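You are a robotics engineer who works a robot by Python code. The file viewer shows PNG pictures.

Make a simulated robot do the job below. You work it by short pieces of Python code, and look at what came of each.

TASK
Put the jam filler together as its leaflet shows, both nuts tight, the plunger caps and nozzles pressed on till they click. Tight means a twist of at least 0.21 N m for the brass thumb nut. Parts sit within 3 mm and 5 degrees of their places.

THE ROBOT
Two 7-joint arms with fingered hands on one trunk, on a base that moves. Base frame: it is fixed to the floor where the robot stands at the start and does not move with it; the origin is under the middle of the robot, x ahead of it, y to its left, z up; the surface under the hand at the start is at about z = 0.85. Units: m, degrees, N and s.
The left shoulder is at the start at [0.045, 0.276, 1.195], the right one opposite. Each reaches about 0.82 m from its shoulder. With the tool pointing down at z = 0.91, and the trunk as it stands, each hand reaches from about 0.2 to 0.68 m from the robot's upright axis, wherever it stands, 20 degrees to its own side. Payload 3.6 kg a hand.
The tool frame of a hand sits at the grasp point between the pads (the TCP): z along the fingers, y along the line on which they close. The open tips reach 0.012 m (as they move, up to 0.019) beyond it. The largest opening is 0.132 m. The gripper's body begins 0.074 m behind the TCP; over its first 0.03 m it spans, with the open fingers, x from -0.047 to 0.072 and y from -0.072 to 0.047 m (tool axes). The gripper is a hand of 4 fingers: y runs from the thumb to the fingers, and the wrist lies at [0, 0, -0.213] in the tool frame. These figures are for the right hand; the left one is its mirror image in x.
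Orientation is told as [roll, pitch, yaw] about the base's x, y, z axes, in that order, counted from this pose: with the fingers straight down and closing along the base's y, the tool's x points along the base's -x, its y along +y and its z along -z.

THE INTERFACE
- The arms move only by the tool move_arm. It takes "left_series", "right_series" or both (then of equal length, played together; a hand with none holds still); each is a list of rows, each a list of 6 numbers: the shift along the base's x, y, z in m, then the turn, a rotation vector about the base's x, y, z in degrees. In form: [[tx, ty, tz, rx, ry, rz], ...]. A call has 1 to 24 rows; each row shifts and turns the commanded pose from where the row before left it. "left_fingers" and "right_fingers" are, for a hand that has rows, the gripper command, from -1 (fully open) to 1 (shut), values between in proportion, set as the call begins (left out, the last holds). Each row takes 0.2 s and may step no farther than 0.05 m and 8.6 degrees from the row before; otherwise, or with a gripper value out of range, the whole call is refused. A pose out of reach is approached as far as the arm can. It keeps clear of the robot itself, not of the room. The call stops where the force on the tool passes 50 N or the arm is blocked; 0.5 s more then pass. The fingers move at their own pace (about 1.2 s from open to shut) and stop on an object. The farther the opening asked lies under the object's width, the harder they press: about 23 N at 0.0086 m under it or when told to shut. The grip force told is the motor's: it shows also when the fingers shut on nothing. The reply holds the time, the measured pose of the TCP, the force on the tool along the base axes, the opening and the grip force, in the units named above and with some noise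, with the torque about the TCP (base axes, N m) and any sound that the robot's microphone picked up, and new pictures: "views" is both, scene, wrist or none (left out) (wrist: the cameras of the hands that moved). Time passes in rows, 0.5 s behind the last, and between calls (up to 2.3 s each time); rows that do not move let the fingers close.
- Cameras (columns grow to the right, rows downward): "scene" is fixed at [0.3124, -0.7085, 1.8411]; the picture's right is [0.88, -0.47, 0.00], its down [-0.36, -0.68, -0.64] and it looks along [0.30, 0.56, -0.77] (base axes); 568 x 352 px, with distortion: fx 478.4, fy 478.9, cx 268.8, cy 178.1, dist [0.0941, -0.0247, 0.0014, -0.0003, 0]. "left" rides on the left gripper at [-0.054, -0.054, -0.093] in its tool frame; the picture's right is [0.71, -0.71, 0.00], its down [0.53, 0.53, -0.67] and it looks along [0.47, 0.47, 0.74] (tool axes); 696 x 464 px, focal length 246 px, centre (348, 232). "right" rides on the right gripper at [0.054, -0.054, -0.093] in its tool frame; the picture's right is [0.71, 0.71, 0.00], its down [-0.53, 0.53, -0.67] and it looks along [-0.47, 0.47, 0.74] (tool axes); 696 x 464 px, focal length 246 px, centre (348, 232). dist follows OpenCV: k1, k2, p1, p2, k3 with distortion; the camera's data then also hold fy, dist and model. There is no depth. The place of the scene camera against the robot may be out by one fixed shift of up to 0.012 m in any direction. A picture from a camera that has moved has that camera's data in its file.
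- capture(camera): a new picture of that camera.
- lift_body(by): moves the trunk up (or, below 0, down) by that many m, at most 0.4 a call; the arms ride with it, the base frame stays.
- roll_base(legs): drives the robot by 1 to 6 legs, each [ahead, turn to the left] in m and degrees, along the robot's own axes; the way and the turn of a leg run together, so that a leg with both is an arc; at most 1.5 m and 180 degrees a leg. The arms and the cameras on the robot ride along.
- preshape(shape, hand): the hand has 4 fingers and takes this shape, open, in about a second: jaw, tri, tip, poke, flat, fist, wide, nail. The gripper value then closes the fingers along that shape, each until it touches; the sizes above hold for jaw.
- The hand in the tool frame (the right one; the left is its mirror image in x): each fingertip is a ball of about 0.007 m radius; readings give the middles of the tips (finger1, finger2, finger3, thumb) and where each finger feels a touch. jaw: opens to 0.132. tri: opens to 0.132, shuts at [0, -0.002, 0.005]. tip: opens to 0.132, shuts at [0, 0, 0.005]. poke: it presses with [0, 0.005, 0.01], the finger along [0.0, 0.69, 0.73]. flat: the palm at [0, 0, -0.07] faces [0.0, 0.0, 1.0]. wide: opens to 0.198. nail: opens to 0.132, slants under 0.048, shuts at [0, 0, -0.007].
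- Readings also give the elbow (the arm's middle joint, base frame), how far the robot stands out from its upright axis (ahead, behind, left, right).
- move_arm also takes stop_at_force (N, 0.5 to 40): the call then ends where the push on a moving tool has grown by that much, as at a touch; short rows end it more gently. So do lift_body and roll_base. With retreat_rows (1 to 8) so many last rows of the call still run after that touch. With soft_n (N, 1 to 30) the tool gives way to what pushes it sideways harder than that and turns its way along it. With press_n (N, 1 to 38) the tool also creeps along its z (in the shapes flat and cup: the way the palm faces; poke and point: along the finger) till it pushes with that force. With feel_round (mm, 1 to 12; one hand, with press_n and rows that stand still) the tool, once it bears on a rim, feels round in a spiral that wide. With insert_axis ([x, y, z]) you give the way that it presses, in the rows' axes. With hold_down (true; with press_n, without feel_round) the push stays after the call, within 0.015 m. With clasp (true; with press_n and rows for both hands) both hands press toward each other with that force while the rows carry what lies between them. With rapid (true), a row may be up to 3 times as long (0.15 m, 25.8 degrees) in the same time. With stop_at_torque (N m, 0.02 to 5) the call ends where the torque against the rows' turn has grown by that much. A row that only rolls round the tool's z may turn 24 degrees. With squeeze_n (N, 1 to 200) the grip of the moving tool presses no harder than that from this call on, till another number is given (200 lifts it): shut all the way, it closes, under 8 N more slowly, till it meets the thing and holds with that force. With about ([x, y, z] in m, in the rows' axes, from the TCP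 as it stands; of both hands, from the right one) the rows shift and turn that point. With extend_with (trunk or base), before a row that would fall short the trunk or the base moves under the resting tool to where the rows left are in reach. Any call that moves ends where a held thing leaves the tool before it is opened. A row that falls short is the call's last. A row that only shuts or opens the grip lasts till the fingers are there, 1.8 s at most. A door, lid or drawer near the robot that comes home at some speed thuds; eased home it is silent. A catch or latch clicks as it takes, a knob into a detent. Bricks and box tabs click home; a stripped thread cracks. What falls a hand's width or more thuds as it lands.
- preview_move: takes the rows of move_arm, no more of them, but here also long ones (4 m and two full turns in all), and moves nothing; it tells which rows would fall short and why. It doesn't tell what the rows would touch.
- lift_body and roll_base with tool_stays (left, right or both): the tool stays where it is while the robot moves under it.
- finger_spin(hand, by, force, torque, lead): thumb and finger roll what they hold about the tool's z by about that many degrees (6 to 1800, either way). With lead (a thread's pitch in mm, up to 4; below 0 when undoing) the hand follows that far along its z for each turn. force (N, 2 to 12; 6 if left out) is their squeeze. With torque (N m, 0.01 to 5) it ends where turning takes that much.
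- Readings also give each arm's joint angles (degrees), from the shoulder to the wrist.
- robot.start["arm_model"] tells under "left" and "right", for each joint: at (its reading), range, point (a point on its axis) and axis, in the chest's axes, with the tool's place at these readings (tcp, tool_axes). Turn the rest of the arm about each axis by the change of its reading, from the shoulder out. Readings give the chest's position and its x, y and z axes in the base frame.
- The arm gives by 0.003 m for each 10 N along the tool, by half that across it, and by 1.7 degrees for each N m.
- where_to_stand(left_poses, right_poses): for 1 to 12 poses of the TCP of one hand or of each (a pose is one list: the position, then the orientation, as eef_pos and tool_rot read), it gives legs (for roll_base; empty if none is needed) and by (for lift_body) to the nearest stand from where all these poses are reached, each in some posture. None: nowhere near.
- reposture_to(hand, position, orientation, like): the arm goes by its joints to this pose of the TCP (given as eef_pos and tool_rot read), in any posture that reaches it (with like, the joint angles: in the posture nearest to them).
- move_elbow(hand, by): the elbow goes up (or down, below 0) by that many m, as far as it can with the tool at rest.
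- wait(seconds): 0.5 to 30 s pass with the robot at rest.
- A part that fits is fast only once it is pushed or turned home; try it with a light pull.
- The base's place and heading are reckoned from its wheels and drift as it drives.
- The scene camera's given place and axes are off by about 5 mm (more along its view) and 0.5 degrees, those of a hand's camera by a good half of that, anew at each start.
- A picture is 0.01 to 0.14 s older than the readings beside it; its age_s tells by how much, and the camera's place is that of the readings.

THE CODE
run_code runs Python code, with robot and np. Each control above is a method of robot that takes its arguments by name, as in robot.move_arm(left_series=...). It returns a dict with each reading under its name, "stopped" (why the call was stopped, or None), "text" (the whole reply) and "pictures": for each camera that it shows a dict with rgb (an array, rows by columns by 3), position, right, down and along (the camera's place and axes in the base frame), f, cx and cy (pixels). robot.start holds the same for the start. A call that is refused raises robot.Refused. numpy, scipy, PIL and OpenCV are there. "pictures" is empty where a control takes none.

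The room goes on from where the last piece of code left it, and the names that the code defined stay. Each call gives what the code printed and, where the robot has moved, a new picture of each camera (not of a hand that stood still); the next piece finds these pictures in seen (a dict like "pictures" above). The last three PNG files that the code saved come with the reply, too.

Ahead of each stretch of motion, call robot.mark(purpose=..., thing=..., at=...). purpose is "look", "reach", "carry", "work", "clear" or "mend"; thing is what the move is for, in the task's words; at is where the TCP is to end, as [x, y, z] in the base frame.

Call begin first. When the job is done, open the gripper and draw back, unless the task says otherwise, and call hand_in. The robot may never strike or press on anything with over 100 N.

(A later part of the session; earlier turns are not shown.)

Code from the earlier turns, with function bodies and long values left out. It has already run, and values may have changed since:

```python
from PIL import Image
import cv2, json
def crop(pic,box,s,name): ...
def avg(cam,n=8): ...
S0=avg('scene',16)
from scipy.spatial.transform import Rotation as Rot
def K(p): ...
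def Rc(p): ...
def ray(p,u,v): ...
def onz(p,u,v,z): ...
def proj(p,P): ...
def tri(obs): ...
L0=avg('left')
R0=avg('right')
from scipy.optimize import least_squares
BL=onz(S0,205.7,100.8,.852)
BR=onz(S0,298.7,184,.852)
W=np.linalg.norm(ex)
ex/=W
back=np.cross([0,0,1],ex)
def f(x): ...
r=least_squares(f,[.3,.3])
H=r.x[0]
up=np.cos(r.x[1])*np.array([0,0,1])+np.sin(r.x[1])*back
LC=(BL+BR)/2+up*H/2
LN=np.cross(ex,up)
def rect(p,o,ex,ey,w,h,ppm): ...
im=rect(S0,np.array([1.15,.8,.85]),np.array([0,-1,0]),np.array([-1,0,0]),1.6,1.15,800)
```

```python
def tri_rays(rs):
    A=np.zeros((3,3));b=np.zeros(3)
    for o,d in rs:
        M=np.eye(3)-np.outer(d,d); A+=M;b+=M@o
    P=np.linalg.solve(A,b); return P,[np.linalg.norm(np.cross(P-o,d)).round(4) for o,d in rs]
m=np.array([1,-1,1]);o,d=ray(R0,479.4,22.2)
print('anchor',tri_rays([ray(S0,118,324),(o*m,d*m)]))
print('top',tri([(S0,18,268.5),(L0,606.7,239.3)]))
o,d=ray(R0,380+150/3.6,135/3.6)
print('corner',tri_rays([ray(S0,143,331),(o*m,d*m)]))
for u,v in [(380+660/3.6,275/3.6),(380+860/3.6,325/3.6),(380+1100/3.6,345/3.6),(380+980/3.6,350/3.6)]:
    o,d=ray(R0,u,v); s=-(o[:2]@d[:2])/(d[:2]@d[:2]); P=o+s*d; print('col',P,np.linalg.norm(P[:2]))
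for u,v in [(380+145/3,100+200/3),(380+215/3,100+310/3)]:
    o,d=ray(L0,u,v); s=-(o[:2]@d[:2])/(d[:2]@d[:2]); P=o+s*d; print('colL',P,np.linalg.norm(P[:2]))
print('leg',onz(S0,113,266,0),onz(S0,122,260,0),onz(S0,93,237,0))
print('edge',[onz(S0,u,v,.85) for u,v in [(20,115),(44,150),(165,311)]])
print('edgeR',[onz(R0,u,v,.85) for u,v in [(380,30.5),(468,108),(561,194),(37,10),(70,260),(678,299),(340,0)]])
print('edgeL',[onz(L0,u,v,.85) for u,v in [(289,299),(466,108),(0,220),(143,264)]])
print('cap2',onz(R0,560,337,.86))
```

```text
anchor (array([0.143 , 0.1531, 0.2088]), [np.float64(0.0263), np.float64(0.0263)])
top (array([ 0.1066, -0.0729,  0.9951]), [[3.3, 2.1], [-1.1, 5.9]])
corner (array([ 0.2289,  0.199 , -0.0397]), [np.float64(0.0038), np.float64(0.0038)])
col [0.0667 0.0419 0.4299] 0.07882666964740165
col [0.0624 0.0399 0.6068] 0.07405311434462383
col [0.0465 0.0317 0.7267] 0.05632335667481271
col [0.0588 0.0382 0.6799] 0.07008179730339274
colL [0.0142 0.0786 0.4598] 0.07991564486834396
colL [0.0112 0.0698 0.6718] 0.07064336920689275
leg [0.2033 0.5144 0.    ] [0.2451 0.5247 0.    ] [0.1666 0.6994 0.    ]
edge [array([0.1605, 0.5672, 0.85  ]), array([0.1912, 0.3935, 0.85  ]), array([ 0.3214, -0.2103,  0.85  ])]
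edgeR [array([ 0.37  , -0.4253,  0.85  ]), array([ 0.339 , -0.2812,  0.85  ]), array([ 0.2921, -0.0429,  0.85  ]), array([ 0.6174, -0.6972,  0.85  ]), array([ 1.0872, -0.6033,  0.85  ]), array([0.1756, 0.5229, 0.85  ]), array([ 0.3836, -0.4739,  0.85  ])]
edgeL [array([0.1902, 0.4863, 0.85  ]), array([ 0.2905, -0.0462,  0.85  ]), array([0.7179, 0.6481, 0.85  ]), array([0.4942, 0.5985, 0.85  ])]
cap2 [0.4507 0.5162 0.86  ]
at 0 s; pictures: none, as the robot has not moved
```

```python
R0m=np.diag([-1.,1,-1])
def Rt(rpy): return Rot.from_euler('xyz',rpy,degrees=True).as_matrix()@R0m
def rpy_of(R): return Rot.from_matrix(R@R0m).as_euler('xyz',degrees=True)
def Rz(a): return Rot.from_euler('z',a,degrees=True).as_matrix()
ST=dict(robot.start)
LOG=[]
def upd(r):
    for k,v in r.items():
        if k not in('pictures','text'): ST[k]=v
    LOG.append(r); return r
def pose(h): return np.array(ST[h+'_eef_pos'],float),Rt(ST[h+'_tool_rot'])
def show(r,h):
    print('t=%.1f'%r['clock'],'stop:',r['stopped'],'| pos',np.array(r[h+'_eef_pos']),'rot',r[h+'_tool_rot'],'F',r[h+'_ft_force'],'M',r[h+'_moment'],'w',r[h+'_gripper_width'],'g',r[h+'_grip_force'])
    known=('clock','left_','right_','trunk travel','robot x','stands out','chest ')
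    for l in r['text'].split('\n'):
        if not l.startswith(known): print('   >',l)
def path_rows(p0,Ra,way,v=0.04,w=7.5,ease=True,round_=0.04,nmin=1):
    # way: list of (pos, R or None); corners rounded; eased ends
    P=[np.array(p0,float)];Rs=[Ra]
    for p,R in way:
        P.append(np.array(p,float));Rs.append(Rs[-1] if R is None else R)
    pts=[];qs=[]
    from scipy.spatial.transform import Slerp
    N=len(P)-1
    sl=Slerp(np.arange(N+1),Rot.from_matrix(Rs))
    def lin(s):
        i=min(int(s),N-1);return P[i]+(P[i+1]-P[i])*(s-i)
    ss=np.linspace(0,N,200*N+1);pts=np.array([lin(s) for s in ss])
    for i in range(1,N):
        la=np.linalg.norm(P[i]-P[i-1]);lb=np.linalg.norm(P[i+1]-P[i])
        if min(la,lb)<1e-6: continue
        r=min(round_,la*.5,lb*.5);a=i-r/la;b=i+r/lb
        A,B=lin(a),lin(b)
        for j in np.where((ss>a)&(ss<b))[0]:
            s=ss[j];u=.5*(s-a)/(i-a) if s<i else .5+.5*(s-i)/(b-i)
            pts[j]=(1-u)**2*A+2*u*(1-u)*P[i]+u*u*B
    rr=sl(ss)
    dl=np.linalg.norm(np.diff(pts,axis=0),axis=1)/v
    da=np.degrees((rr[1:]*rr[:-1].inv()).magnitude())/w
    c=np.r_[0,np.cumsum(np.maximum(np.maximum(dl,da),1e-9))]
    n=max(nmin,int(np.ceil(c[-1]+(1.0 if ease and c[-1]>1 else 0))))
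    wts=np.ones(n)
    if ease and n>=3: wts[0]=wts[-1]=.5
    cc=np.r_[0,np.cumsum(wts)]/wts.sum()*c[-1]
    sx=np.interp(cc,c,ss);px=np.stack([np.interp(sx,ss,pts[:,k]) for k in range(3)],1);rx=sl(np.clip(sx,0,N))
    return np.hstack([np.diff(px,axis=0),(rx[1:]*rx[:-1].inv()).as_rotvec(degrees=True)])
def go(h,way,f=None,v=0.04,w=7.5,round_=0.04,nmin=1,ease=True,pre=False,quiet=False,**kw):
    p,R=pose(h);rows=path_rows(p,R,way,v,w,ease,round_,nmin)
    if pre:
        t=robot.preview_move(**{h+'_series':rows[:24].tolist()})['text'];print(len(rows),'rows;',t.split('\n')[0]);return rows
    for i in range(0,len(rows),24):
        a={h+'_series':rows[i:i+24].tolist()}
        if f is not None and i==0: a[h+'_fingers']=float(f)
        r=upd(robot.move_arm(**a,**kw))
        if r['stopped']: break
    if not quiet: show(r,h)
    return r
AM=robot.start['arm_model']
def fk(h,q):
    m=AM[h];R=np.eye(3);t=np.zeros(3);js=[]
    for i in range(7):
        a=np.array(m['axis'][i]);p=np.array(m['point'][i]);js.append((R@p+t,R@a))
        Ri=Rot.from_rotvec(a/np.linalg.norm(a)*np.radians(q[i]-m['at'][i])).as_matrix()
        t=t+R@(p-Ri@p);R=R@Ri
    return R@np.array(m['tcp'])+t,R@np.array(m['tool_axes']).T,js
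def chest(x,y,hd,dz=0):
    return np.array([x,y,1.173+dz])+Rz(hd)@[.0064,0,0],Rz(hd)@np.array(robot.start['chest axes']).T
def ik(h,p,R,stand,q0=None):
    c,C=chest(*stand);pl=C.T@(np.array(p)-c);Rl=C.T@R;rg=np.array(AM[h]['range'])
    q0=np.clip(np.array(AM[h]['at'] if q0 is None else q0,float),rg[:,0]+3.1,rg[:,1]-3.1)
    def f(q):
        a,b,_=fk(h,q);return np.r_[(a-pl)*1000,Rot.from_matrix(b@Rl.T).as_rotvec(degrees=True)*3,(q-q0)[:6]*.003]
    r=least_squares(f,q0,bounds=(rg[:,0]+3,rg[:,1]-3),max_nfev=60)
    return r.x,np.linalg.norm(r.fun[:6])
CAM={'left':(np.array([-.054,-.054,-.093]),),'right':(np.array([.054,-.054,-.093]),)}
for h,P in(('left',L0),('right',R0)):
    p,R=pose(h);CAM[h]=(R.T@(P['position']-p),R.T@Rc(P));print(CAM[h])
def vcam(h,p,R):
    C=R@CAM[h][1];return dict(position=np.array(p)+R@CAM[h][0],right=C[:,0],down=C[:,1],along=C[:,2],f=246.4,cx=348.,cy=232.)
# look pose
tdir=-ex
Rl=Rot.from_rotvec(tdir*np.radians(-62)).as_matrix()@Rz(57)@R0m
print(Rl[:,2])
for d in(.19,.22):
    cam=LC+LN*d+up*.03
    pl=cam-Rl@CAM['left'][0];print(pl,(pl-LC)@LN)
    print(proj(vcam('left',pl,Rl),[BL+up*.27,BR+up*.27,BL,BR,LC]))
    go('left',[(pl,Rl)],pre=True)
```

```text
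(array([-0.0528, -0.0549, -0.0933]), array([[ 0.7078,  0.525 ,  0.4727],
       [-0.7064,  0.5285,  0.4707],
       [-0.0026, -0.6671,  0.7449]]))
(array([ 0.054 , -0.0536, -0.0926]), array([[ 0.7064, -0.5256, -0.474 ],
       [ 0.7078,  0.5252,  0.4725],
       [ 0.0006, -0.6692,  0.7431]]))
[ 0.8638  0.183  -0.4695]
[0.6809 0.162  0.9927] 0.09455581398484286
[[-254.3318 -301.7902]
 [ 941.9626 -299.3518]
 [ 146.5977  247.4511]
 [ 548.0018  246.6182]
 [ 347.2722   82.6152]]
12 rows; every row is in reach
[0.6554 0.1566 1.0075] 0.12455581398484278
[[-129.6344 -234.2949]
 [ 819.5255 -232.8379]
 [ 162.7337  229.4553]
 [ 531.8871  228.739 ]
 [ 347.2578   75.4209]]
12 rows; every row is in reach
at 0 s; pictures: scene
```

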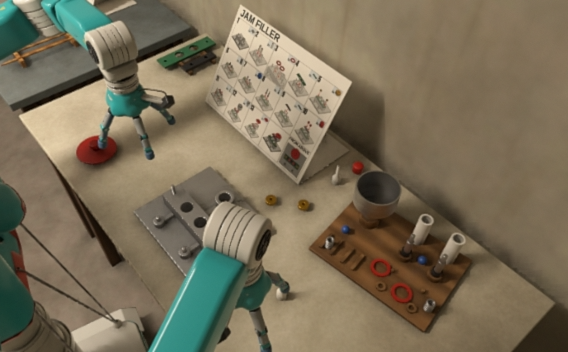

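```python
Rl=Rot.from_rotvec(tdir*np.radians(-78)).as_matrix()@Rz(57)@R0m
cam=LC+LN*.205+up*.045
pl=cam-Rl@CAM['left'][0];print(pl,(pl-LC)@LN)
print(proj(vcam('left',pl,Rl),[BL+up*.27,BR+up*.27,BL,BR,LC]))
rows=go('left',[(pl,Rl)],pre=True)
t=robot.preview_move(left_series=rows.tolist())['text']
if t.startswith('every row'):
    robot.mark(purpose='look',thing='leaflet',at=pl.tolist())
    r=go('left',[(pl,Rl)],f=0.9)
    L1=avg('left',10)
    Image.fromarray(rect(L1,BL+up*H-ex*.01,ex,-up,W+.02,H+.01,3400)).save('a.png')
```

```text
[0.7036 0.1668 1.0303] 0.09300110623641487
[[ 10.6618  -5.2262]
 [681.8377  -5.3469]
 [150.7008 320.2029]
 [544.214  319.1716]
 [347.4686 180.4382]]
14 rows; every row is in reach
t=4.0 stop: None | pos [0.703  0.1653 1.03  ] rot [-73.6, -43.8, 90.3] F [0.7, -0.4, 0.2] M [-0.02, -0.01, -0.01] w 0.0058 g 0.0
   > left joints allow a turn about the tool's z of: [270.0, -100.0]
at 4 s; pictures: scene, left, a.png
```

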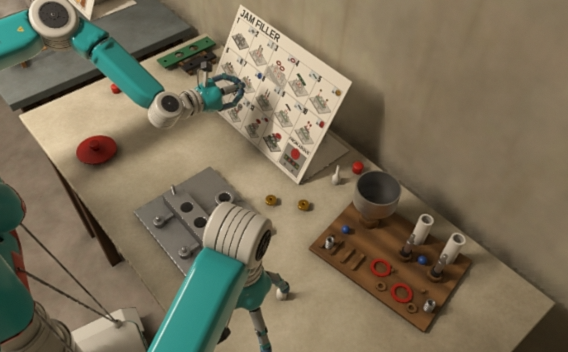

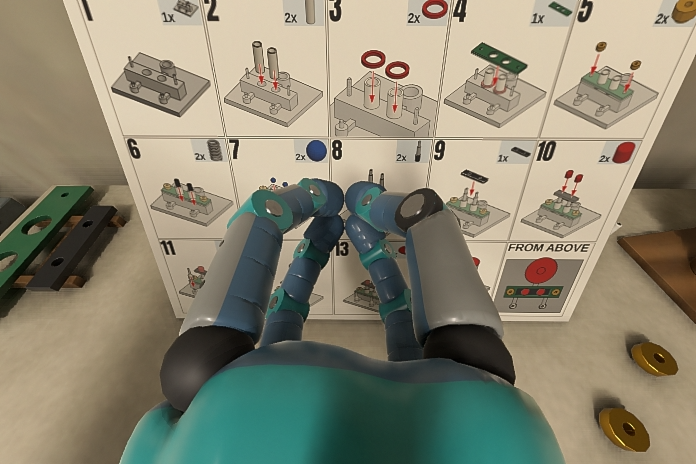

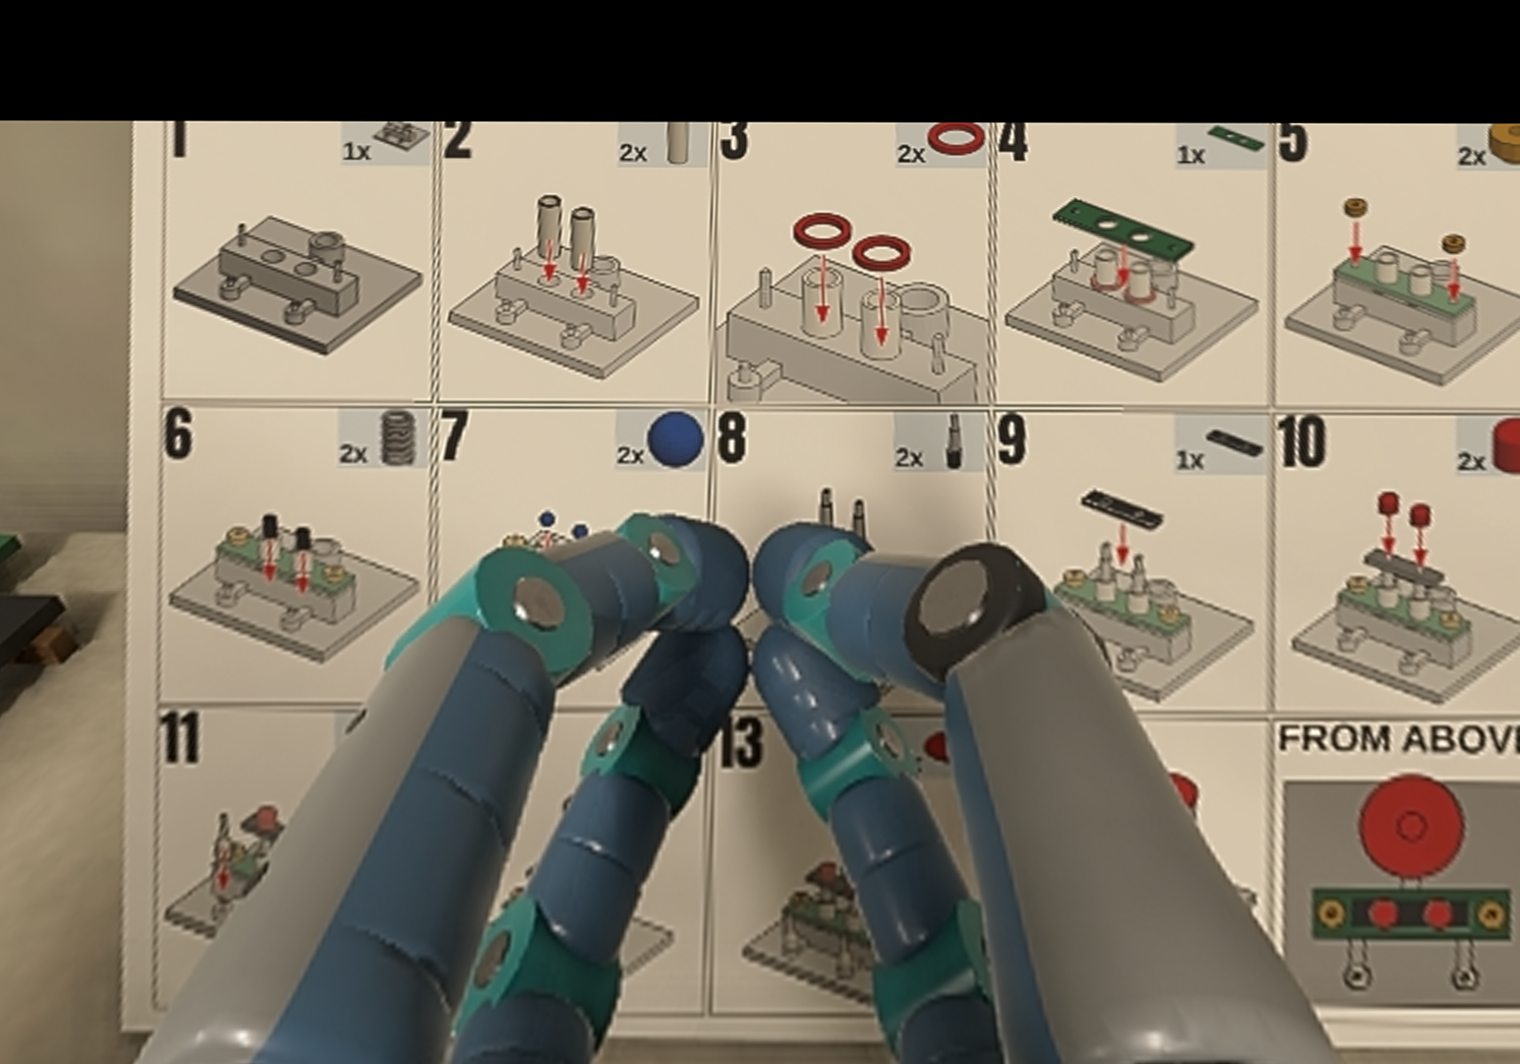

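```python
crop(L1,(90,0,450,145),4.2,'a.png')
crop(L1,(420,0,696,325),4,'b.png')
crop(L1,(0,130,300,330),5,'c.png')
```

```text
at 4 s; pictures: a.png, b.png, c.png
```

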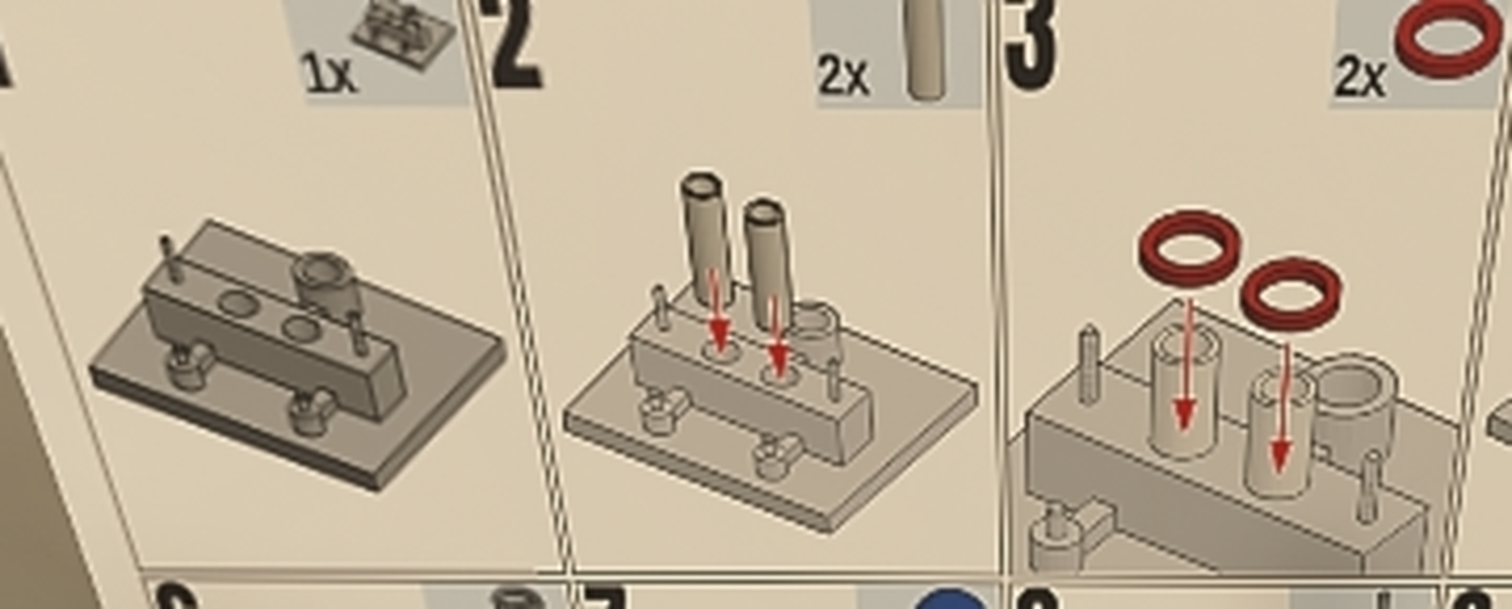

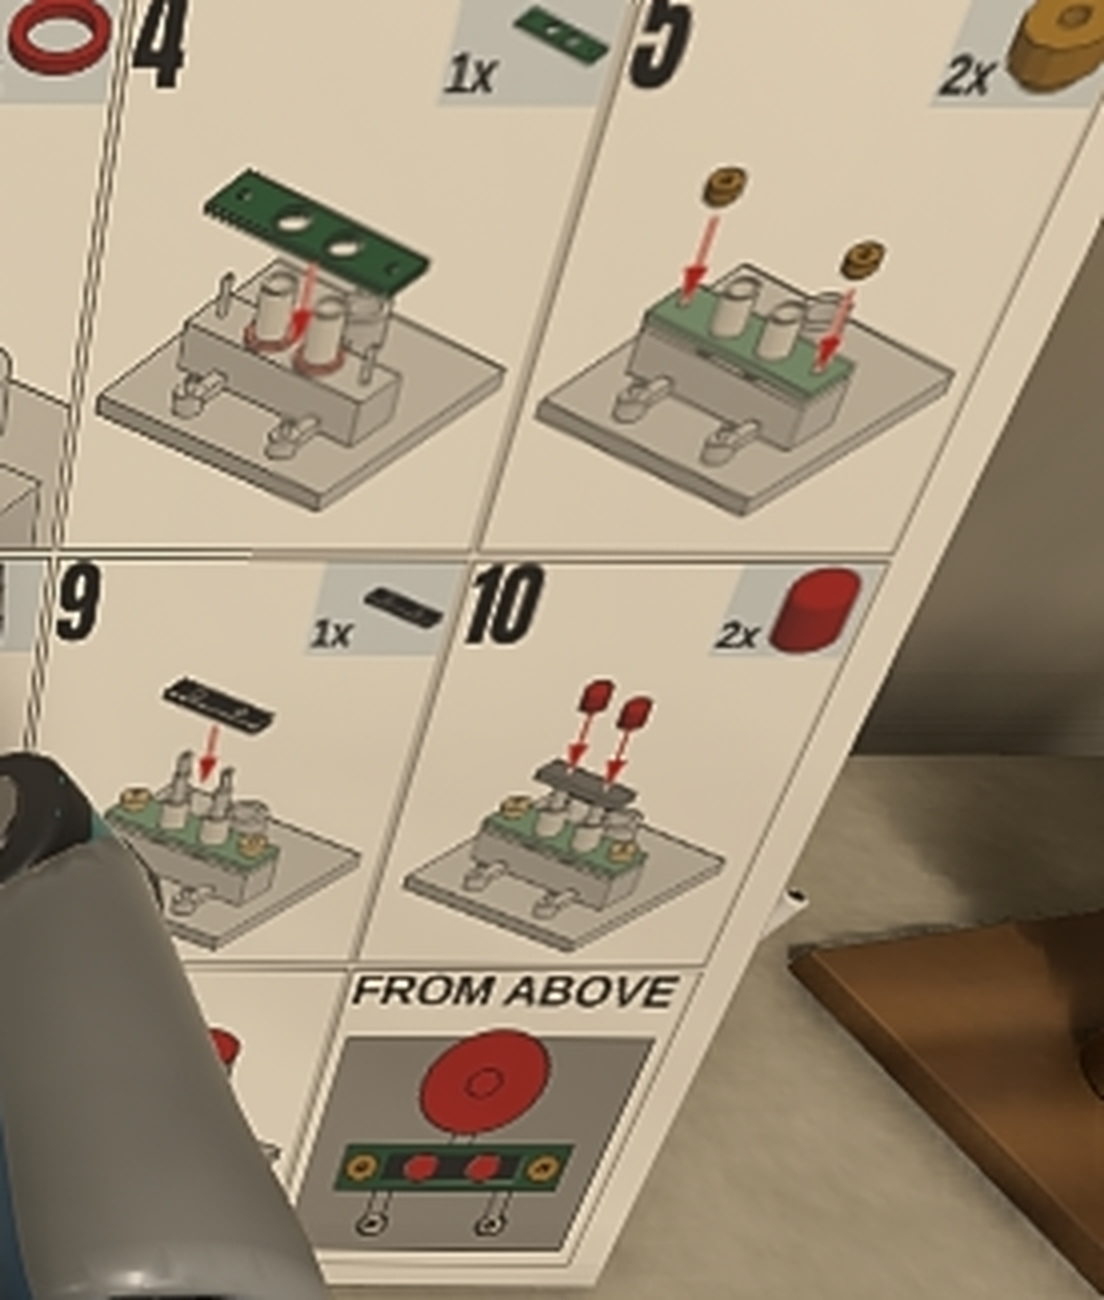

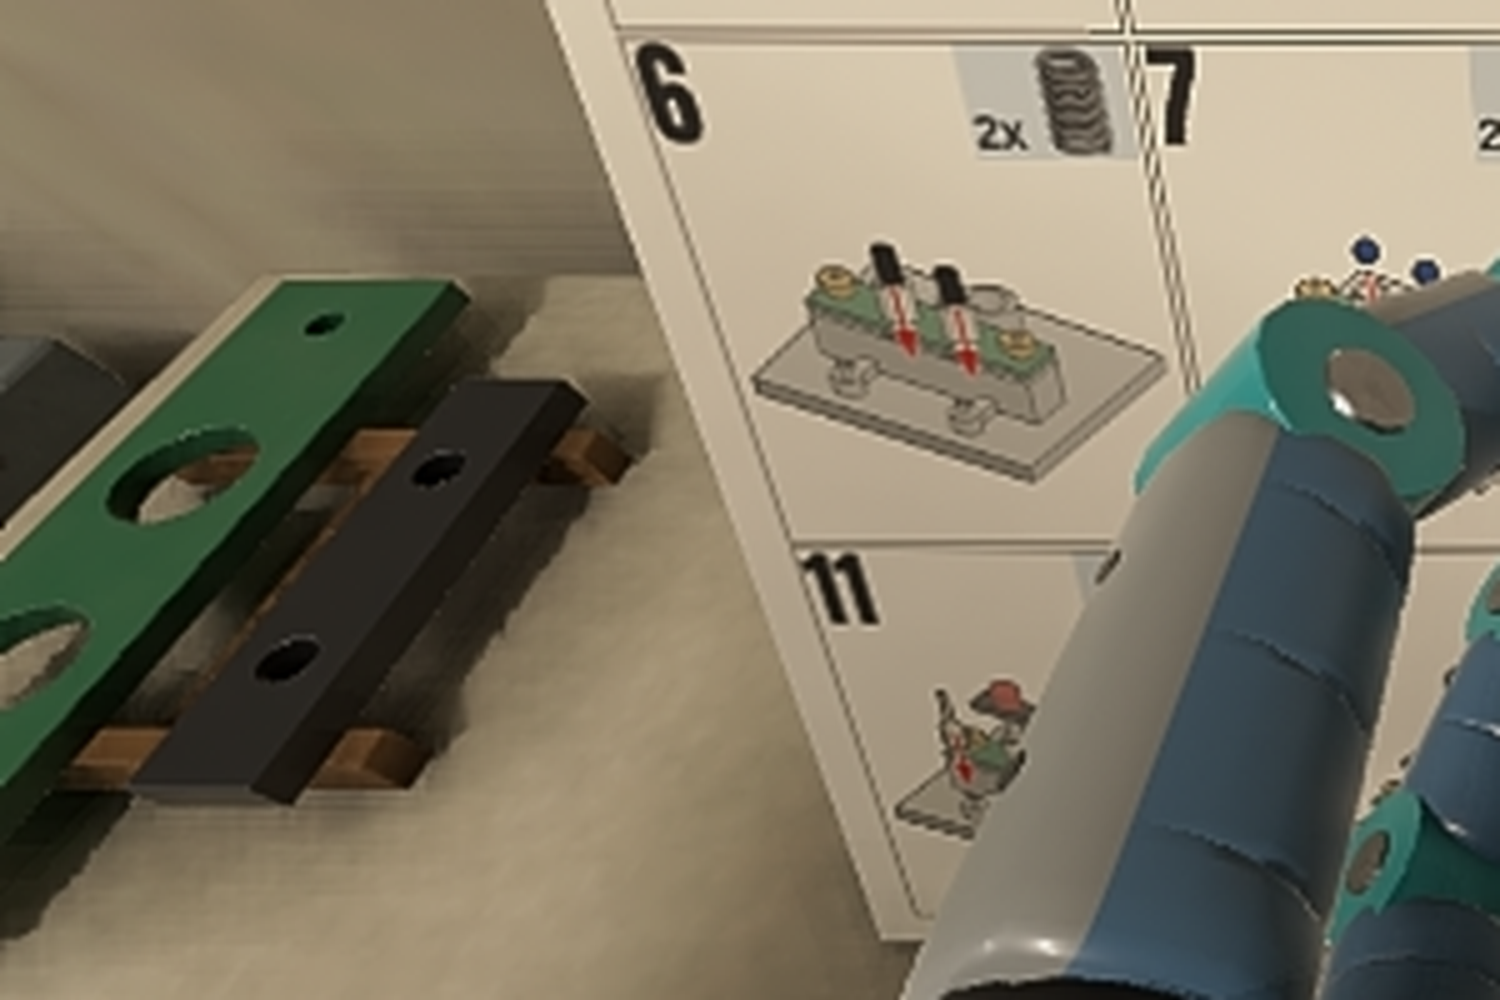

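```python
S1=avg('scene',12); R1=avg('right',8)
def rect(p,o,ex,ey,w,h,ppm):
    xs,ys=np.meshgrid((np.arange(int(w*ppm))+.5)/ppm,(np.arange(int(h*ppm))+.5)/ppm)
    P=o+xs.reshape(-1,1)*ex+ys.reshape(-1,1)*ey
    uv=proj(p,P).astype(np.float32)-.5
    uv[((P-p['position'])@p['along'])<0.01]=-100
    return cv2.remap(p['rgb'],uv[:,0].reshape(xs.shape),uv[:,1].reshape(xs.shape),cv2.INTER_CUBIC)
def gcrop(p,box,s,step=10,marks=None,gam=1.,polys=None):
    a=p['rgb']
    if gam!=1: a=(255*(a/255.)**gam).astype(np.uint8)
    im=np.array(Image.fromarray(a).crop(box).resize((int((box[2]-box[0])*s),int((box[3]-box[1])*s)),Image.BICUBIC))
    for u in range(-(-box[0]//step)*step,box[2],step):
        x=int((u-box[0])*s);cv2.line(im,(x,0),(x,6),(255,255,0),1);cv2.putText(im,str(u),(x-10,18),0,.38,(255,255,0),1,cv2.LINE_AA)
        for v in range(-(-box[1]//step)*step,box[3],step):
            cv2.circle(im,(x,int((v-box[1])*s)),1,(0,255,255),-1)
    for v in range(-(-box[1]//step)*step,box[3],step):
        y=int((v-box[1])*s);cv2.line(im,(0,y),(6,y),(255,255,0),1);cv2.putText(im,str(v),(8,y+4),0,.38,(255,255,0),1,cv2.LINE_AA)
    if marks is not None:
        for u,v in np.atleast_2d(marks):
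            cv2.drawMarker(im,(int((u-box[0])*s),int((v-box[1])*s)),(255,0,255),cv2.MARKER_CROSS,9,1)
    if polys is not None:
        for q in polys:
            cv2.polylines(im,[np.round(((np.array(q)-box[:2])*s-.5)*16).astype(np.int32)],False,(0,255,0),1,cv2.LINE_AA,4)
    return im
def save(name,*ims,cols=None):
    cols=cols or len(ims);rows=[ims[i:i+cols] for i in range(0,len(ims),cols)]
    Hs=[max(i.shape[0] for i in r)+4 for r in rows];Wd=max(sum(i.shape[1]+4 for i in r) for r in rows)
    out=np.zeros((sum(Hs),Wd,3),np.uint8);y=0
    for r,h in zip(rows,Hs):
        x=0
        for i in r: out[y:y+i.shape[0],x:x+i.shape[1]]=i;x+=i.shape[1]+4
        y+=h
    Image.fromarray(out).save(name)
save('a.png',gcrop(S0,(125,155,245,275),6,gam=.8),gcrop(S0,(150,30,230,110),7,gam=.7),gcrop(S0,(260,155,370,260),5,gam=.8),gcrop(S1,(70,75,140,170),5,gam=.8),cols=2)
save('b.png',gcrop(L0,(280,0,440,140),5,20),gcrop(L0,(0,100,100,245),5,20,gam=.7),gcrop(L0,(245,200,325,260),6,20),gcrop(L1,(560,210,696,464),2.5,20,gam=.8),cols=2)
save('c.png',gcrop(R0,(280,165,480,335),5,20,gam=.8),gcrop(R0,(540,260,690,350),3.5,20,gam=.8))
```

```text
at 4 s; pictures: a.png, b.png, c.png
```

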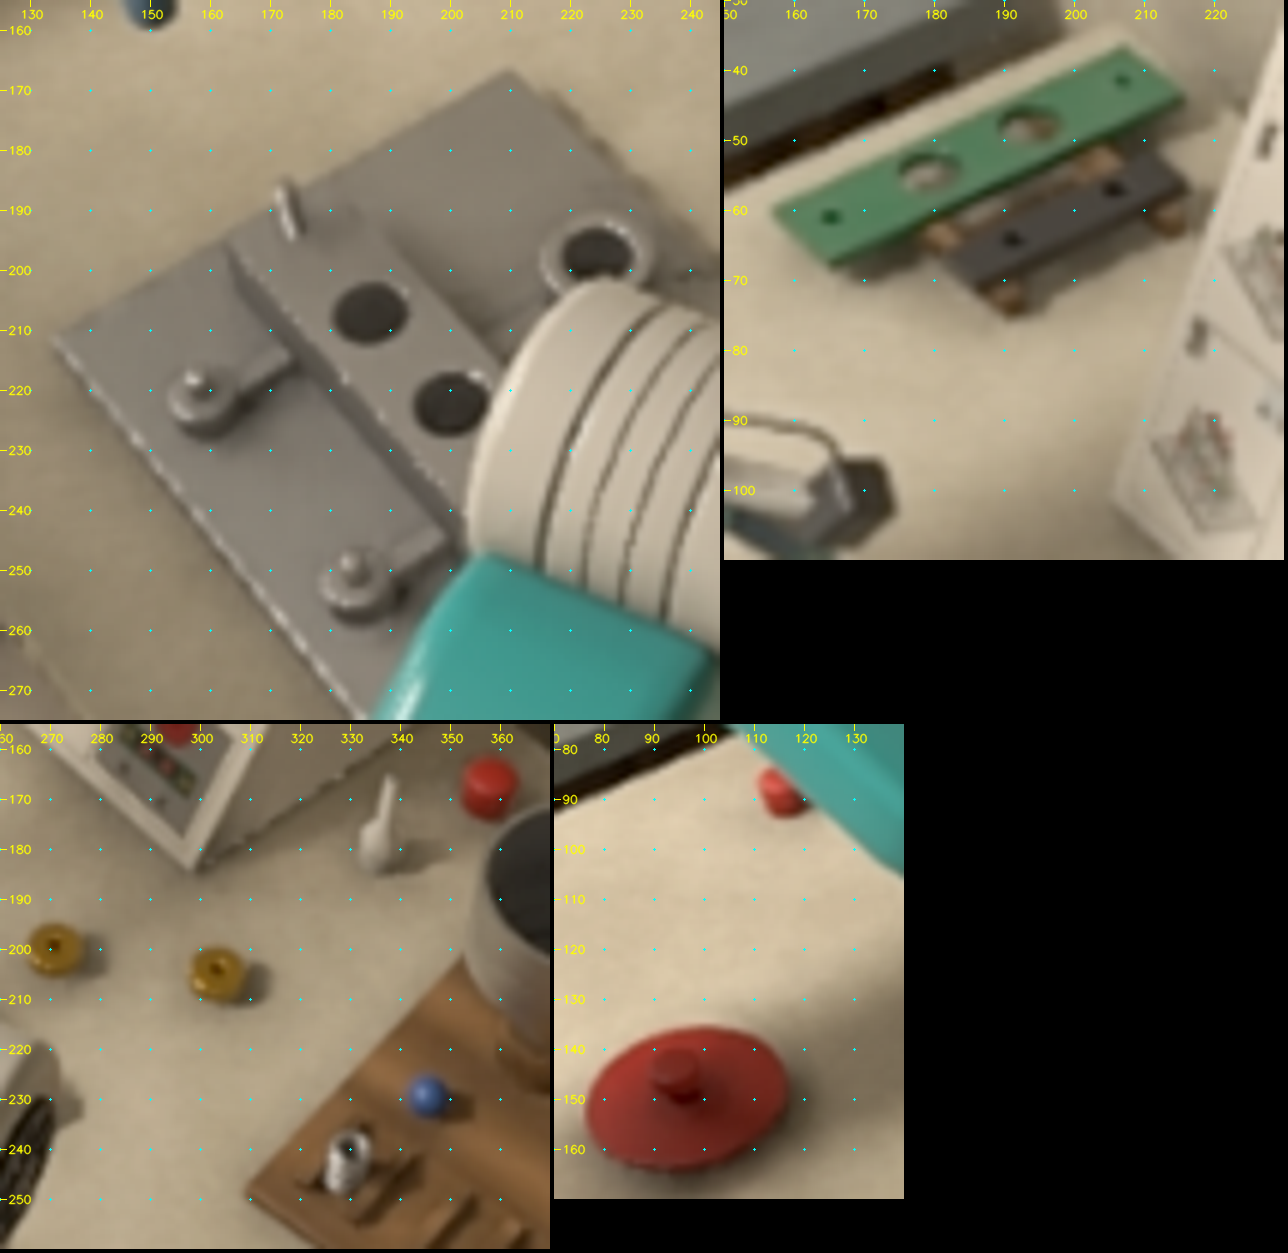

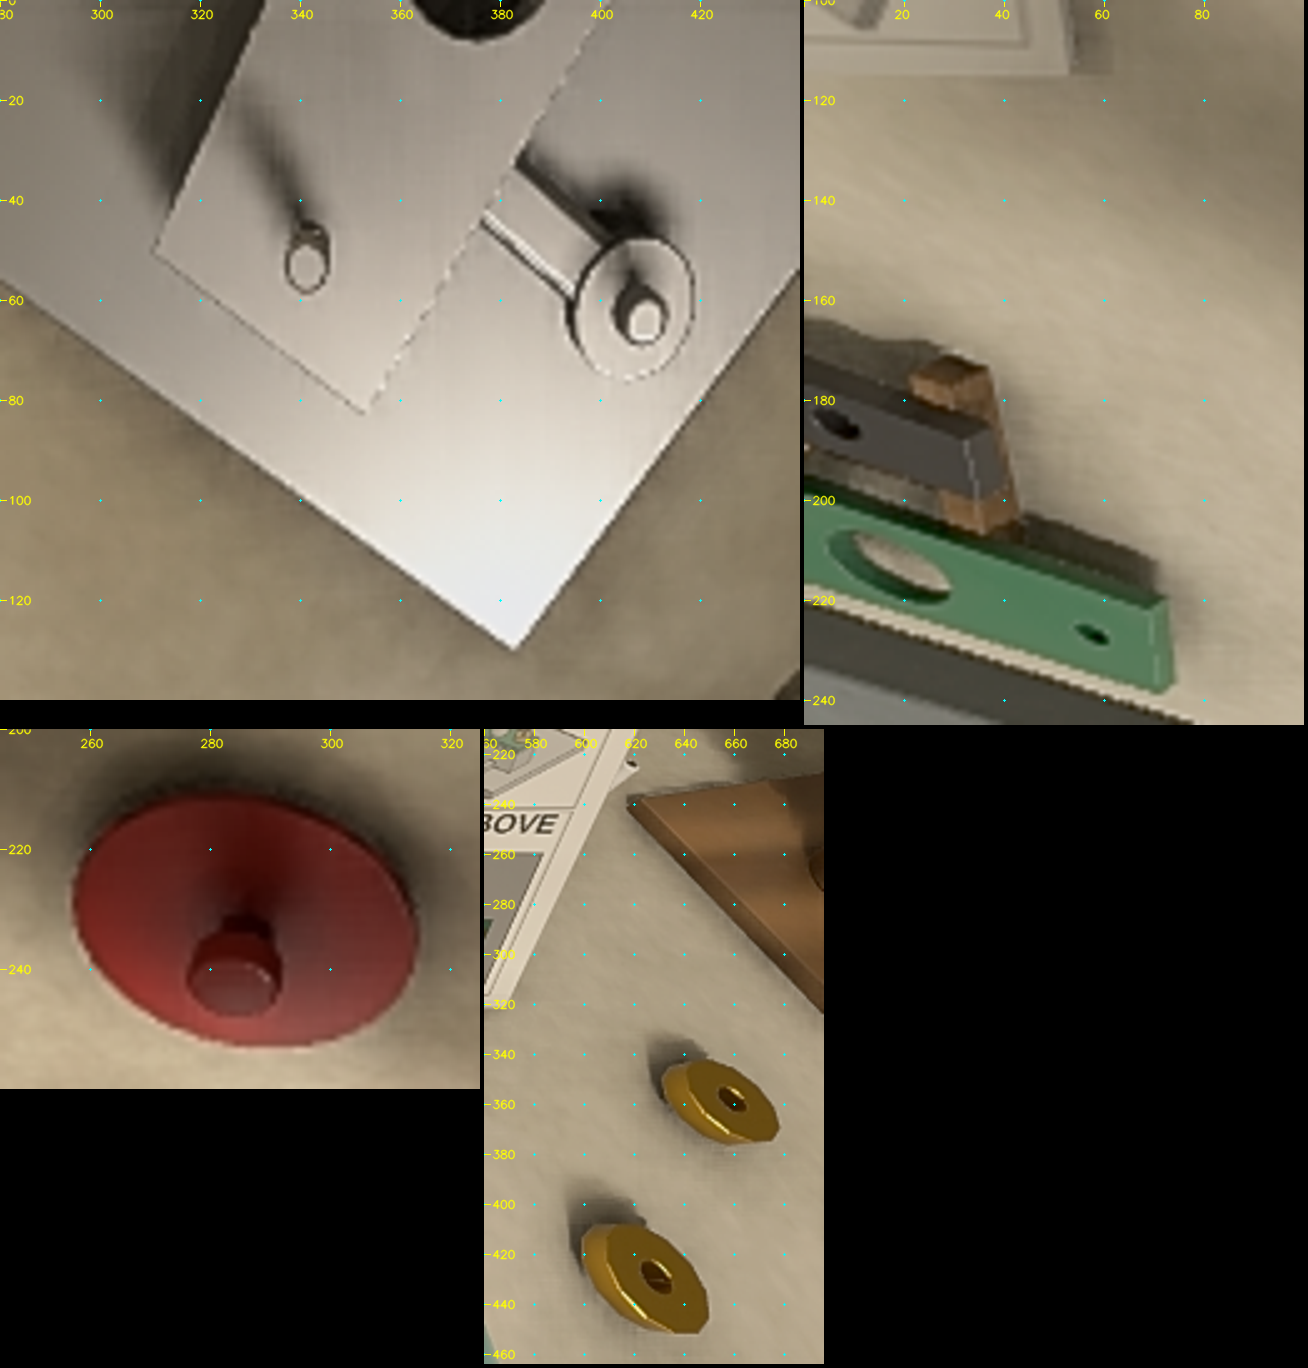

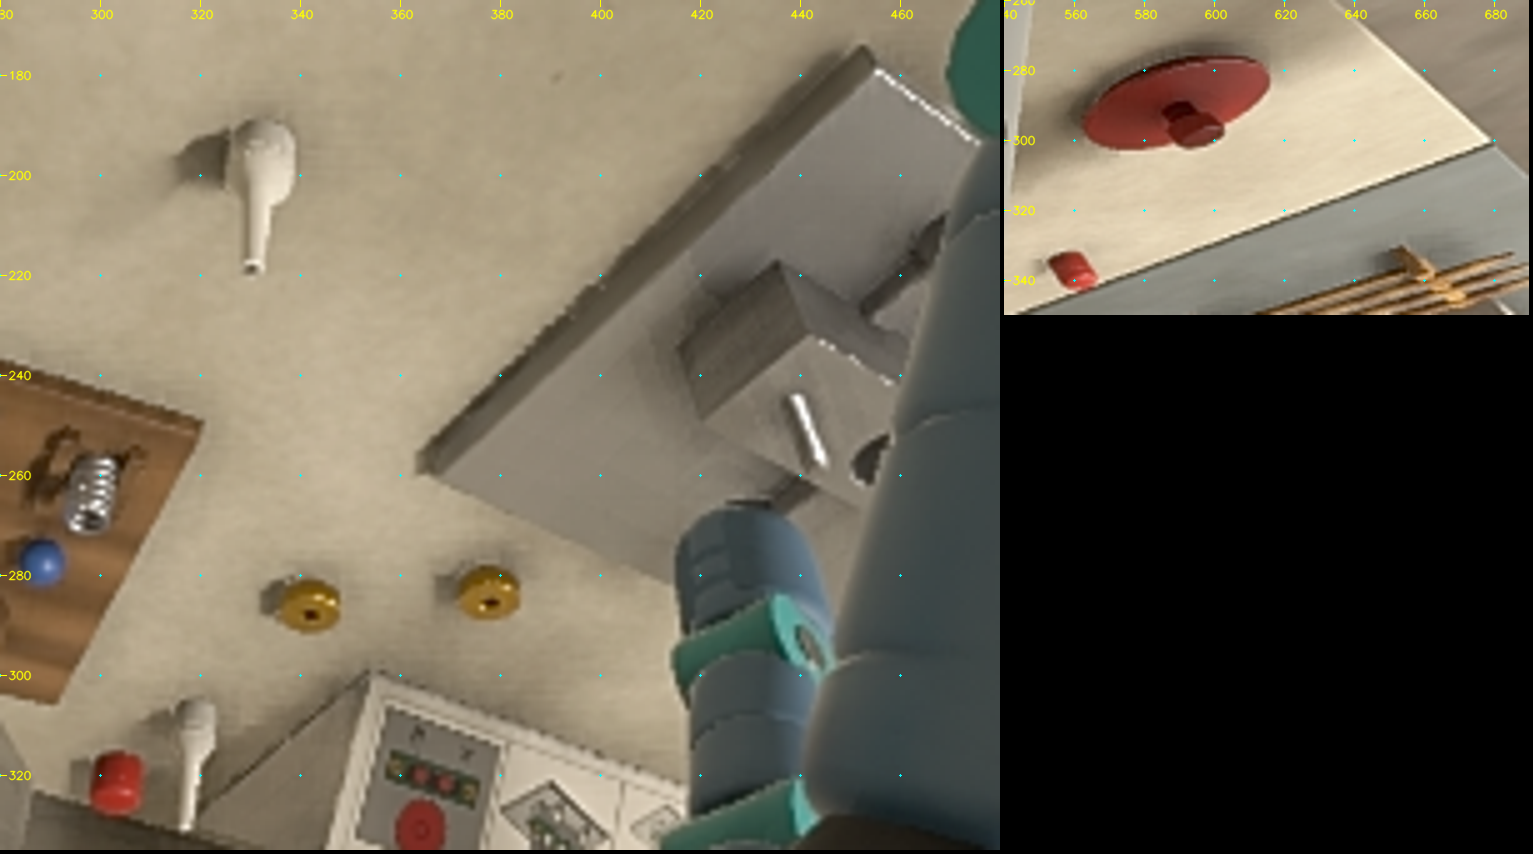

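```python
ps=[robot.capture(camera='left')['pictures']['left'] for i in range(5)]
print(np.array([p['position'] for p in ps]),np.array([p['along'] for p in ps]))
V={'S':('scene',S0),'L0':('left',L0),'L1':('left',L1),'R0':('right',R0)}
OB={'nut1':{'S':(270.9,199.3),'L1':(628.8,429.0),'R0':(378,285.4)},
'nut2':{'S':(303.3,204.1),'L1':(659.4,357.8),'R0':(342.1,287.8)},
'lBR':{'S':(298.7,184.2),'R0':(354,298.8),'L1':(570.0,321.5)},
'lBL':{'S':(205.5,100.8),'L0':(53.0,114.8),'L1':(176.5,318)},
'pFL':{'S':(133.3,211.3),'L0':(382.6,130)},
'studL':{'S':(172.5,186.3),'L0':(341.3,53.6)},
'spigL':{'S':(157.6,218),'L0':(408.7,64.3)},
'gs1':{'S':(165.2,61.0),'L0':(57.7,226.8)},'gs2':{'S':(206.8,41.6),'L1':(64.8,194.8)},
'gb1':{'S':(179.3,54.4),'L0':(17,213.2)},'gb2':{'S':(193.5,47.8),'L1':(36.6,224.8)},
'y1':{'S':(191.1,64.2),'L0':(6.7,184.9),'L1':(57.4,261.6)},'y2':{'S':(205.5,57.0),'L1':(87.6,223.8)},
'knob':{'S':(94,143.8),'L0':(283.8,243.2),'R0':(596,298.6)},
'ball1':{'S':(345.5,229.4),'R0':(288.3,277.6)},'noz1':{'S':(337.9,165.6),'L1':(619,223.5)},
'trayA':{'S':(309,248.2),'R0':(320.6,251)},'spr1':{'S':(329.8,239.7),'R0':(297.7,269)},
'tabA':{'S':(19.7,115),'R0':(679,300)},'cap1':{'S':(357.7,168),'R0':(303.3,321.4)},'cap2':{'S':(115.7,88.8),'R0':(559.6,337.3)}}
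CAL={c:np.zeros(6) for c in('scene','left','right')}
def cor(p,c,x=None):
    x=CAL[c] if x is None else x
    C=Rc(p);u,s,vt=np.linalg.svd(C);C=u@vt
    q=dict(p);q['position']=np.array(p['position'])+C@x[:3];C=C@Rot.from_rotvec(x[3:]).as_matrix()
    q['right'],q['down'],q['along']=C.T;return q
def ba():
    names=list(OB);P0=[tri([(cor(V[v][1],V[v][0]),*uv) for v,uv in OB[n].items()])[0] for n in names]
    cs=['scene','left','right'];sg=np.r_[[.01]*3,[.007]*3,[.002]*3,[.004]*3,[.002]*3,[.004]*3]
    def f(x):
        cam={v:cor(p,c,x[6*cs.index(c):6*cs.index(c)+6]) for v,(c,p) in V.items()};res=[x[:18]/sg]
        for i,n in enumerate(names):
            for v,uv in OB[n].items(): res.append((proj(cam[v],x[18+3*i:21+3*i])[0]-uv)/(.3 if v=='S' else .5))
        return np.concatenate(res)
    r=least_squares(f,np.r_[np.concatenate([CAL[c] for c in cs]),np.ravel(P0)],x_scale=.001,loss='soft_l1',f_scale=2)
    for i,c in enumerate(cs): CAL[c]=r.x[6*i:6*i+6];print(c,CAL[c][:3]*1000,np.degrees(CAL[c][3:]))
    PT={n:r.x[18+3*i:21+3*i] for i,n in enumerate(names)}
    for n in names: print(n,PT[n],{v:np.round(proj(cor(V[v][1],V[v][0]),PT[n])[0]-uv,1).tolist() for v,uv in OB[n].items()})
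    return PT
PT=ba()
```

```text
[[0.6275 0.1484 1.1242]
 [0.6275 0.1484 1.1242]
 [0.6275 0.1484 1.1242]
 [0.6275 0.1484 1.1242]
 [0.6275 0.1484 1.1242]] [[ 0.5775  0.1236 -0.807 ]
 [ 0.5775  0.1236 -0.807 ]
 [ 0.5775  0.1236 -0.807 ]
 [ 0.5775  0.1236 -0.807 ]
 [ 0.5775  0.1236 -0.807 ]]
scene [ 5.5669  1.7443 -0.0384] [-0.4772  0.4558  0.2755]
left [ 1.2828 -0.118   0.7554] [ 0.0717  0.041  -0.2708]
right [ 0.8012 -0.0904  0.221 ] [-0.0651  0.0352  0.131 ]
nut1 [ 0.6664 -0.0811  0.8649] {'S': [-0.0, -0.1], 'L1': [0.0, -0.0], 'R0': [0.0, -0.3]}
nut2 [ 0.7314 -0.133   0.8651] {'S': [0.2, -0.1], 'L1': [-0.0, 0.2], 'R0': [0.1, -0.1]}
lBR [ 0.7554 -0.0682  0.8558] {'S': [-0.3, 0.6], 'R0': [0.1, 0.5], 'L1': [0.0, -0.5]}
lBL [0.67   0.3439 0.8559] {'S': [-0.5, 0.2], 'L0': [-0.1, -0.1], 'L1': [0.0, -0.2]}
pFL [0.3509 0.047  0.8644] {'S': [0.2, 0.1], 'L0': [0.1, 0.4]}
studL [0.4522 0.02   0.9334] {'S': [-0.2, 0.0], 'L0': [-0.1, -0.1]}
spigL [ 0.3936 -0.0197  0.8916] {'S': [0.1, 0.0], 'L0': [0.0, 0.1]}
gs1 [0.6291 0.5634 0.8688] {'S': [0.0, 0.0], 'L0': [0.0, 0.0]}
gs2 [0.7874 0.5913 0.8729] {'S': [0.0, -0.0], 'L1': [-0.0, 0.0]}
gb1 [0.6818 0.5731 0.8697] {'S': [0.1, 0.0], 'L0': [0.0, 0.2]}
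gb2 [0.7358 0.5837 0.8705] {'S': [0.0, -0.0], 'L1': [-0.0, 0.0]}
y1 [0.6958 0.5068 0.8719] {'S': [0.2, -0.1], 'L0': [0.1, 0.0], 'L1': [-0.0, 0.1]}
y2 [0.752  0.523  0.8688] {'S': [0.0, -0.0], 'L1': [-0.0, 0.0]}
knob [0.3289 0.2963 0.8839] {'S': [-0.0, -0.3], 'L0': [0.2, -0.4], 'R0': [0.1, -0.2]}
ball1 [ 0.7774 -0.2496  0.874 ] {'S': [0.0, 0.0], 'R0': [0.1, 0.1]}
noz1 [ 0.8484 -0.1018  0.9171] {'S': [0.1, -0.2], 'L1': [0.0, 0.2]}
trayA [ 0.6803 -0.2439  0.8564] {'S': [-0.1, -0.1], 'R0': [-0.2, -0.1]}
spr1 [ 0.7216 -0.2638  0.8909] {'S': [-0.0, -0.0], 'R0': [-0.1, -0.1]}
tabA [0.1752 0.5387 0.8513] {'S': [-0.2, 0.2], 'R0': [-0.4, 0.7]}
cap1 [ 0.9197 -0.0993  0.8645] {'S': [0.0, 0.0], 'R0': [0.1, 0.0]}
cap2 [0.4504 0.511  0.8641] {'S': [0.2, -0.1], 'R0': [0.5, -0.4]}
at 4 s; pictures: none, as the robot has not moved
```

```python
def top(p,c,cx,cy,z,hw,hh,ppm,step=.02,gam=1.,cam=True,marks=None,circ=None):
    # top view: image up = +x, image left = +y
    q=cor(p,c) if c else p
    im=rect(q,np.array([cx+hh,cy+hw,z]),np.array([0,-1.,0]),np.array([-1.,0,0]),2*hw,2*hh,ppm)
    if gam!=1: im=(255*(im/255.)**gam).astype(np.uint8)
    xs=np.arange(np.ceil((cx-hh)/step),(cx+hh)/step)*step;ys=np.arange(np.ceil((cy-hw)/step),(cy+hw)/step)*step
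    def px(x,y): return (cy+hw-y)*ppm,(cx+hh-x)*ppm
    for x in xs:
        cv2.putText(im,'%.3f'%x,(1,int(px(x,0)[1])+4),0,.38,(255,255,0),1,cv2.LINE_AA)
        for y in ys: cv2.circle(im,tuple(int(a) for a in px(x,y)),1,(0,255,255),-1)
    for y in ys: cv2.putText(im,'%.3f'%y,(int(px(0,y)[0])-20,11),0,.38,(255,255,0),1,cv2.LINE_AA)
    if marks is not None:
        for m in marks: cv2.drawMarker(im,tuple(int(a) for a in px(m[0],m[1])),(255,0,255),cv2.MARKER_CROSS,9,1)
    if circ is not None:
        for m in circ: cv2.circle(im,tuple(int((a-.5)*16) for a in px(m[0],m[1])),int(m[2]*ppm*16),(0,255,0),1,cv2.LINE_AA,4)
    return im
save('a.png',*[top(p,c,.71,.55,.8705,.08,.12,3000,gam=.7) for p,c in((S0,'scene'),(L0,'left'),(L1,'left'))])
save('b.png',top(S1,'scene',.83,-.35,.86,.22,.18,2600,.04,gam=.8))
Sc=cor(S0,'scene')
for n,(u,v,z) in dict(b1=(186.8,207.1,.902),b2=(200.1,222.4,.902),sock=(224.5,197.4,.90),spigR=(184.2,249,.8916),noz2=(281.5,295,.86),pl1=(406.3,254.5,.87),pl2=(436.3,275,.87),ring1=(381,267.7,.862),ring2=(401.8,292.8,.862),spr2=(431,302.5,.891),ball2=(422.2,260,.874),hop=(369,222,.87),bar1=(418.5,241,.86),bar2=(449,260.5,.86)).items():
    print(n,onz(Sc,u,v,z))
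for z in(.93,.94,.95,.96): print(z,onz(Sc,426,219.5,z),onz(Sc,457.7,238.7,z),onz(Sc,379,188.2,z))
```

```text
b1 [ 0.4644 -0.0304  0.902 ]
b2 [ 0.4751 -0.0859  0.902 ]
sock [ 0.5565 -0.0454  0.9   ]
spigR [ 0.417  -0.1284  0.8916]
noz2 [ 0.5646 -0.3175  0.86  ]
pl1 [ 0.8635 -0.3689  0.87  ]
pl2 [ 0.8888 -0.4402  0.87  ]
ring1 [ 0.796  -0.3665  0.862 ]
ring2 [ 0.7988 -0.4365  0.862 ]
spr2 [ 0.8242 -0.4896  0.891 ]
ball2 [ 0.8838 -0.398   0.874 ]
hop [ 0.8414 -0.2565  0.87  ]
bar1 [ 0.9175 -0.3499  0.86  ]
bar2 [ 0.9447 -0.4224  0.86  ]
0.93 [ 0.9264 -0.3392  0.93  ] [ 0.9535 -0.4105  0.93  ] [ 0.8874 -0.2167  0.93  ]
0.94 [ 0.9197 -0.3433  0.94  ] [ 0.9465 -0.4138  0.94  ] [ 0.8811 -0.2221  0.94  ]
0.95 [ 0.913  -0.3474  0.95  ] [ 0.9395 -0.4172  0.95  ] [ 0.8748 -0.2276  0.95  ]
0.96 [ 0.9063 -0.3515  0.96  ] [ 0.9325 -0.4205  0.96  ] [ 0.8685 -0.233   0.96  ]
at 4 s; pictures: a.png, b.png
```

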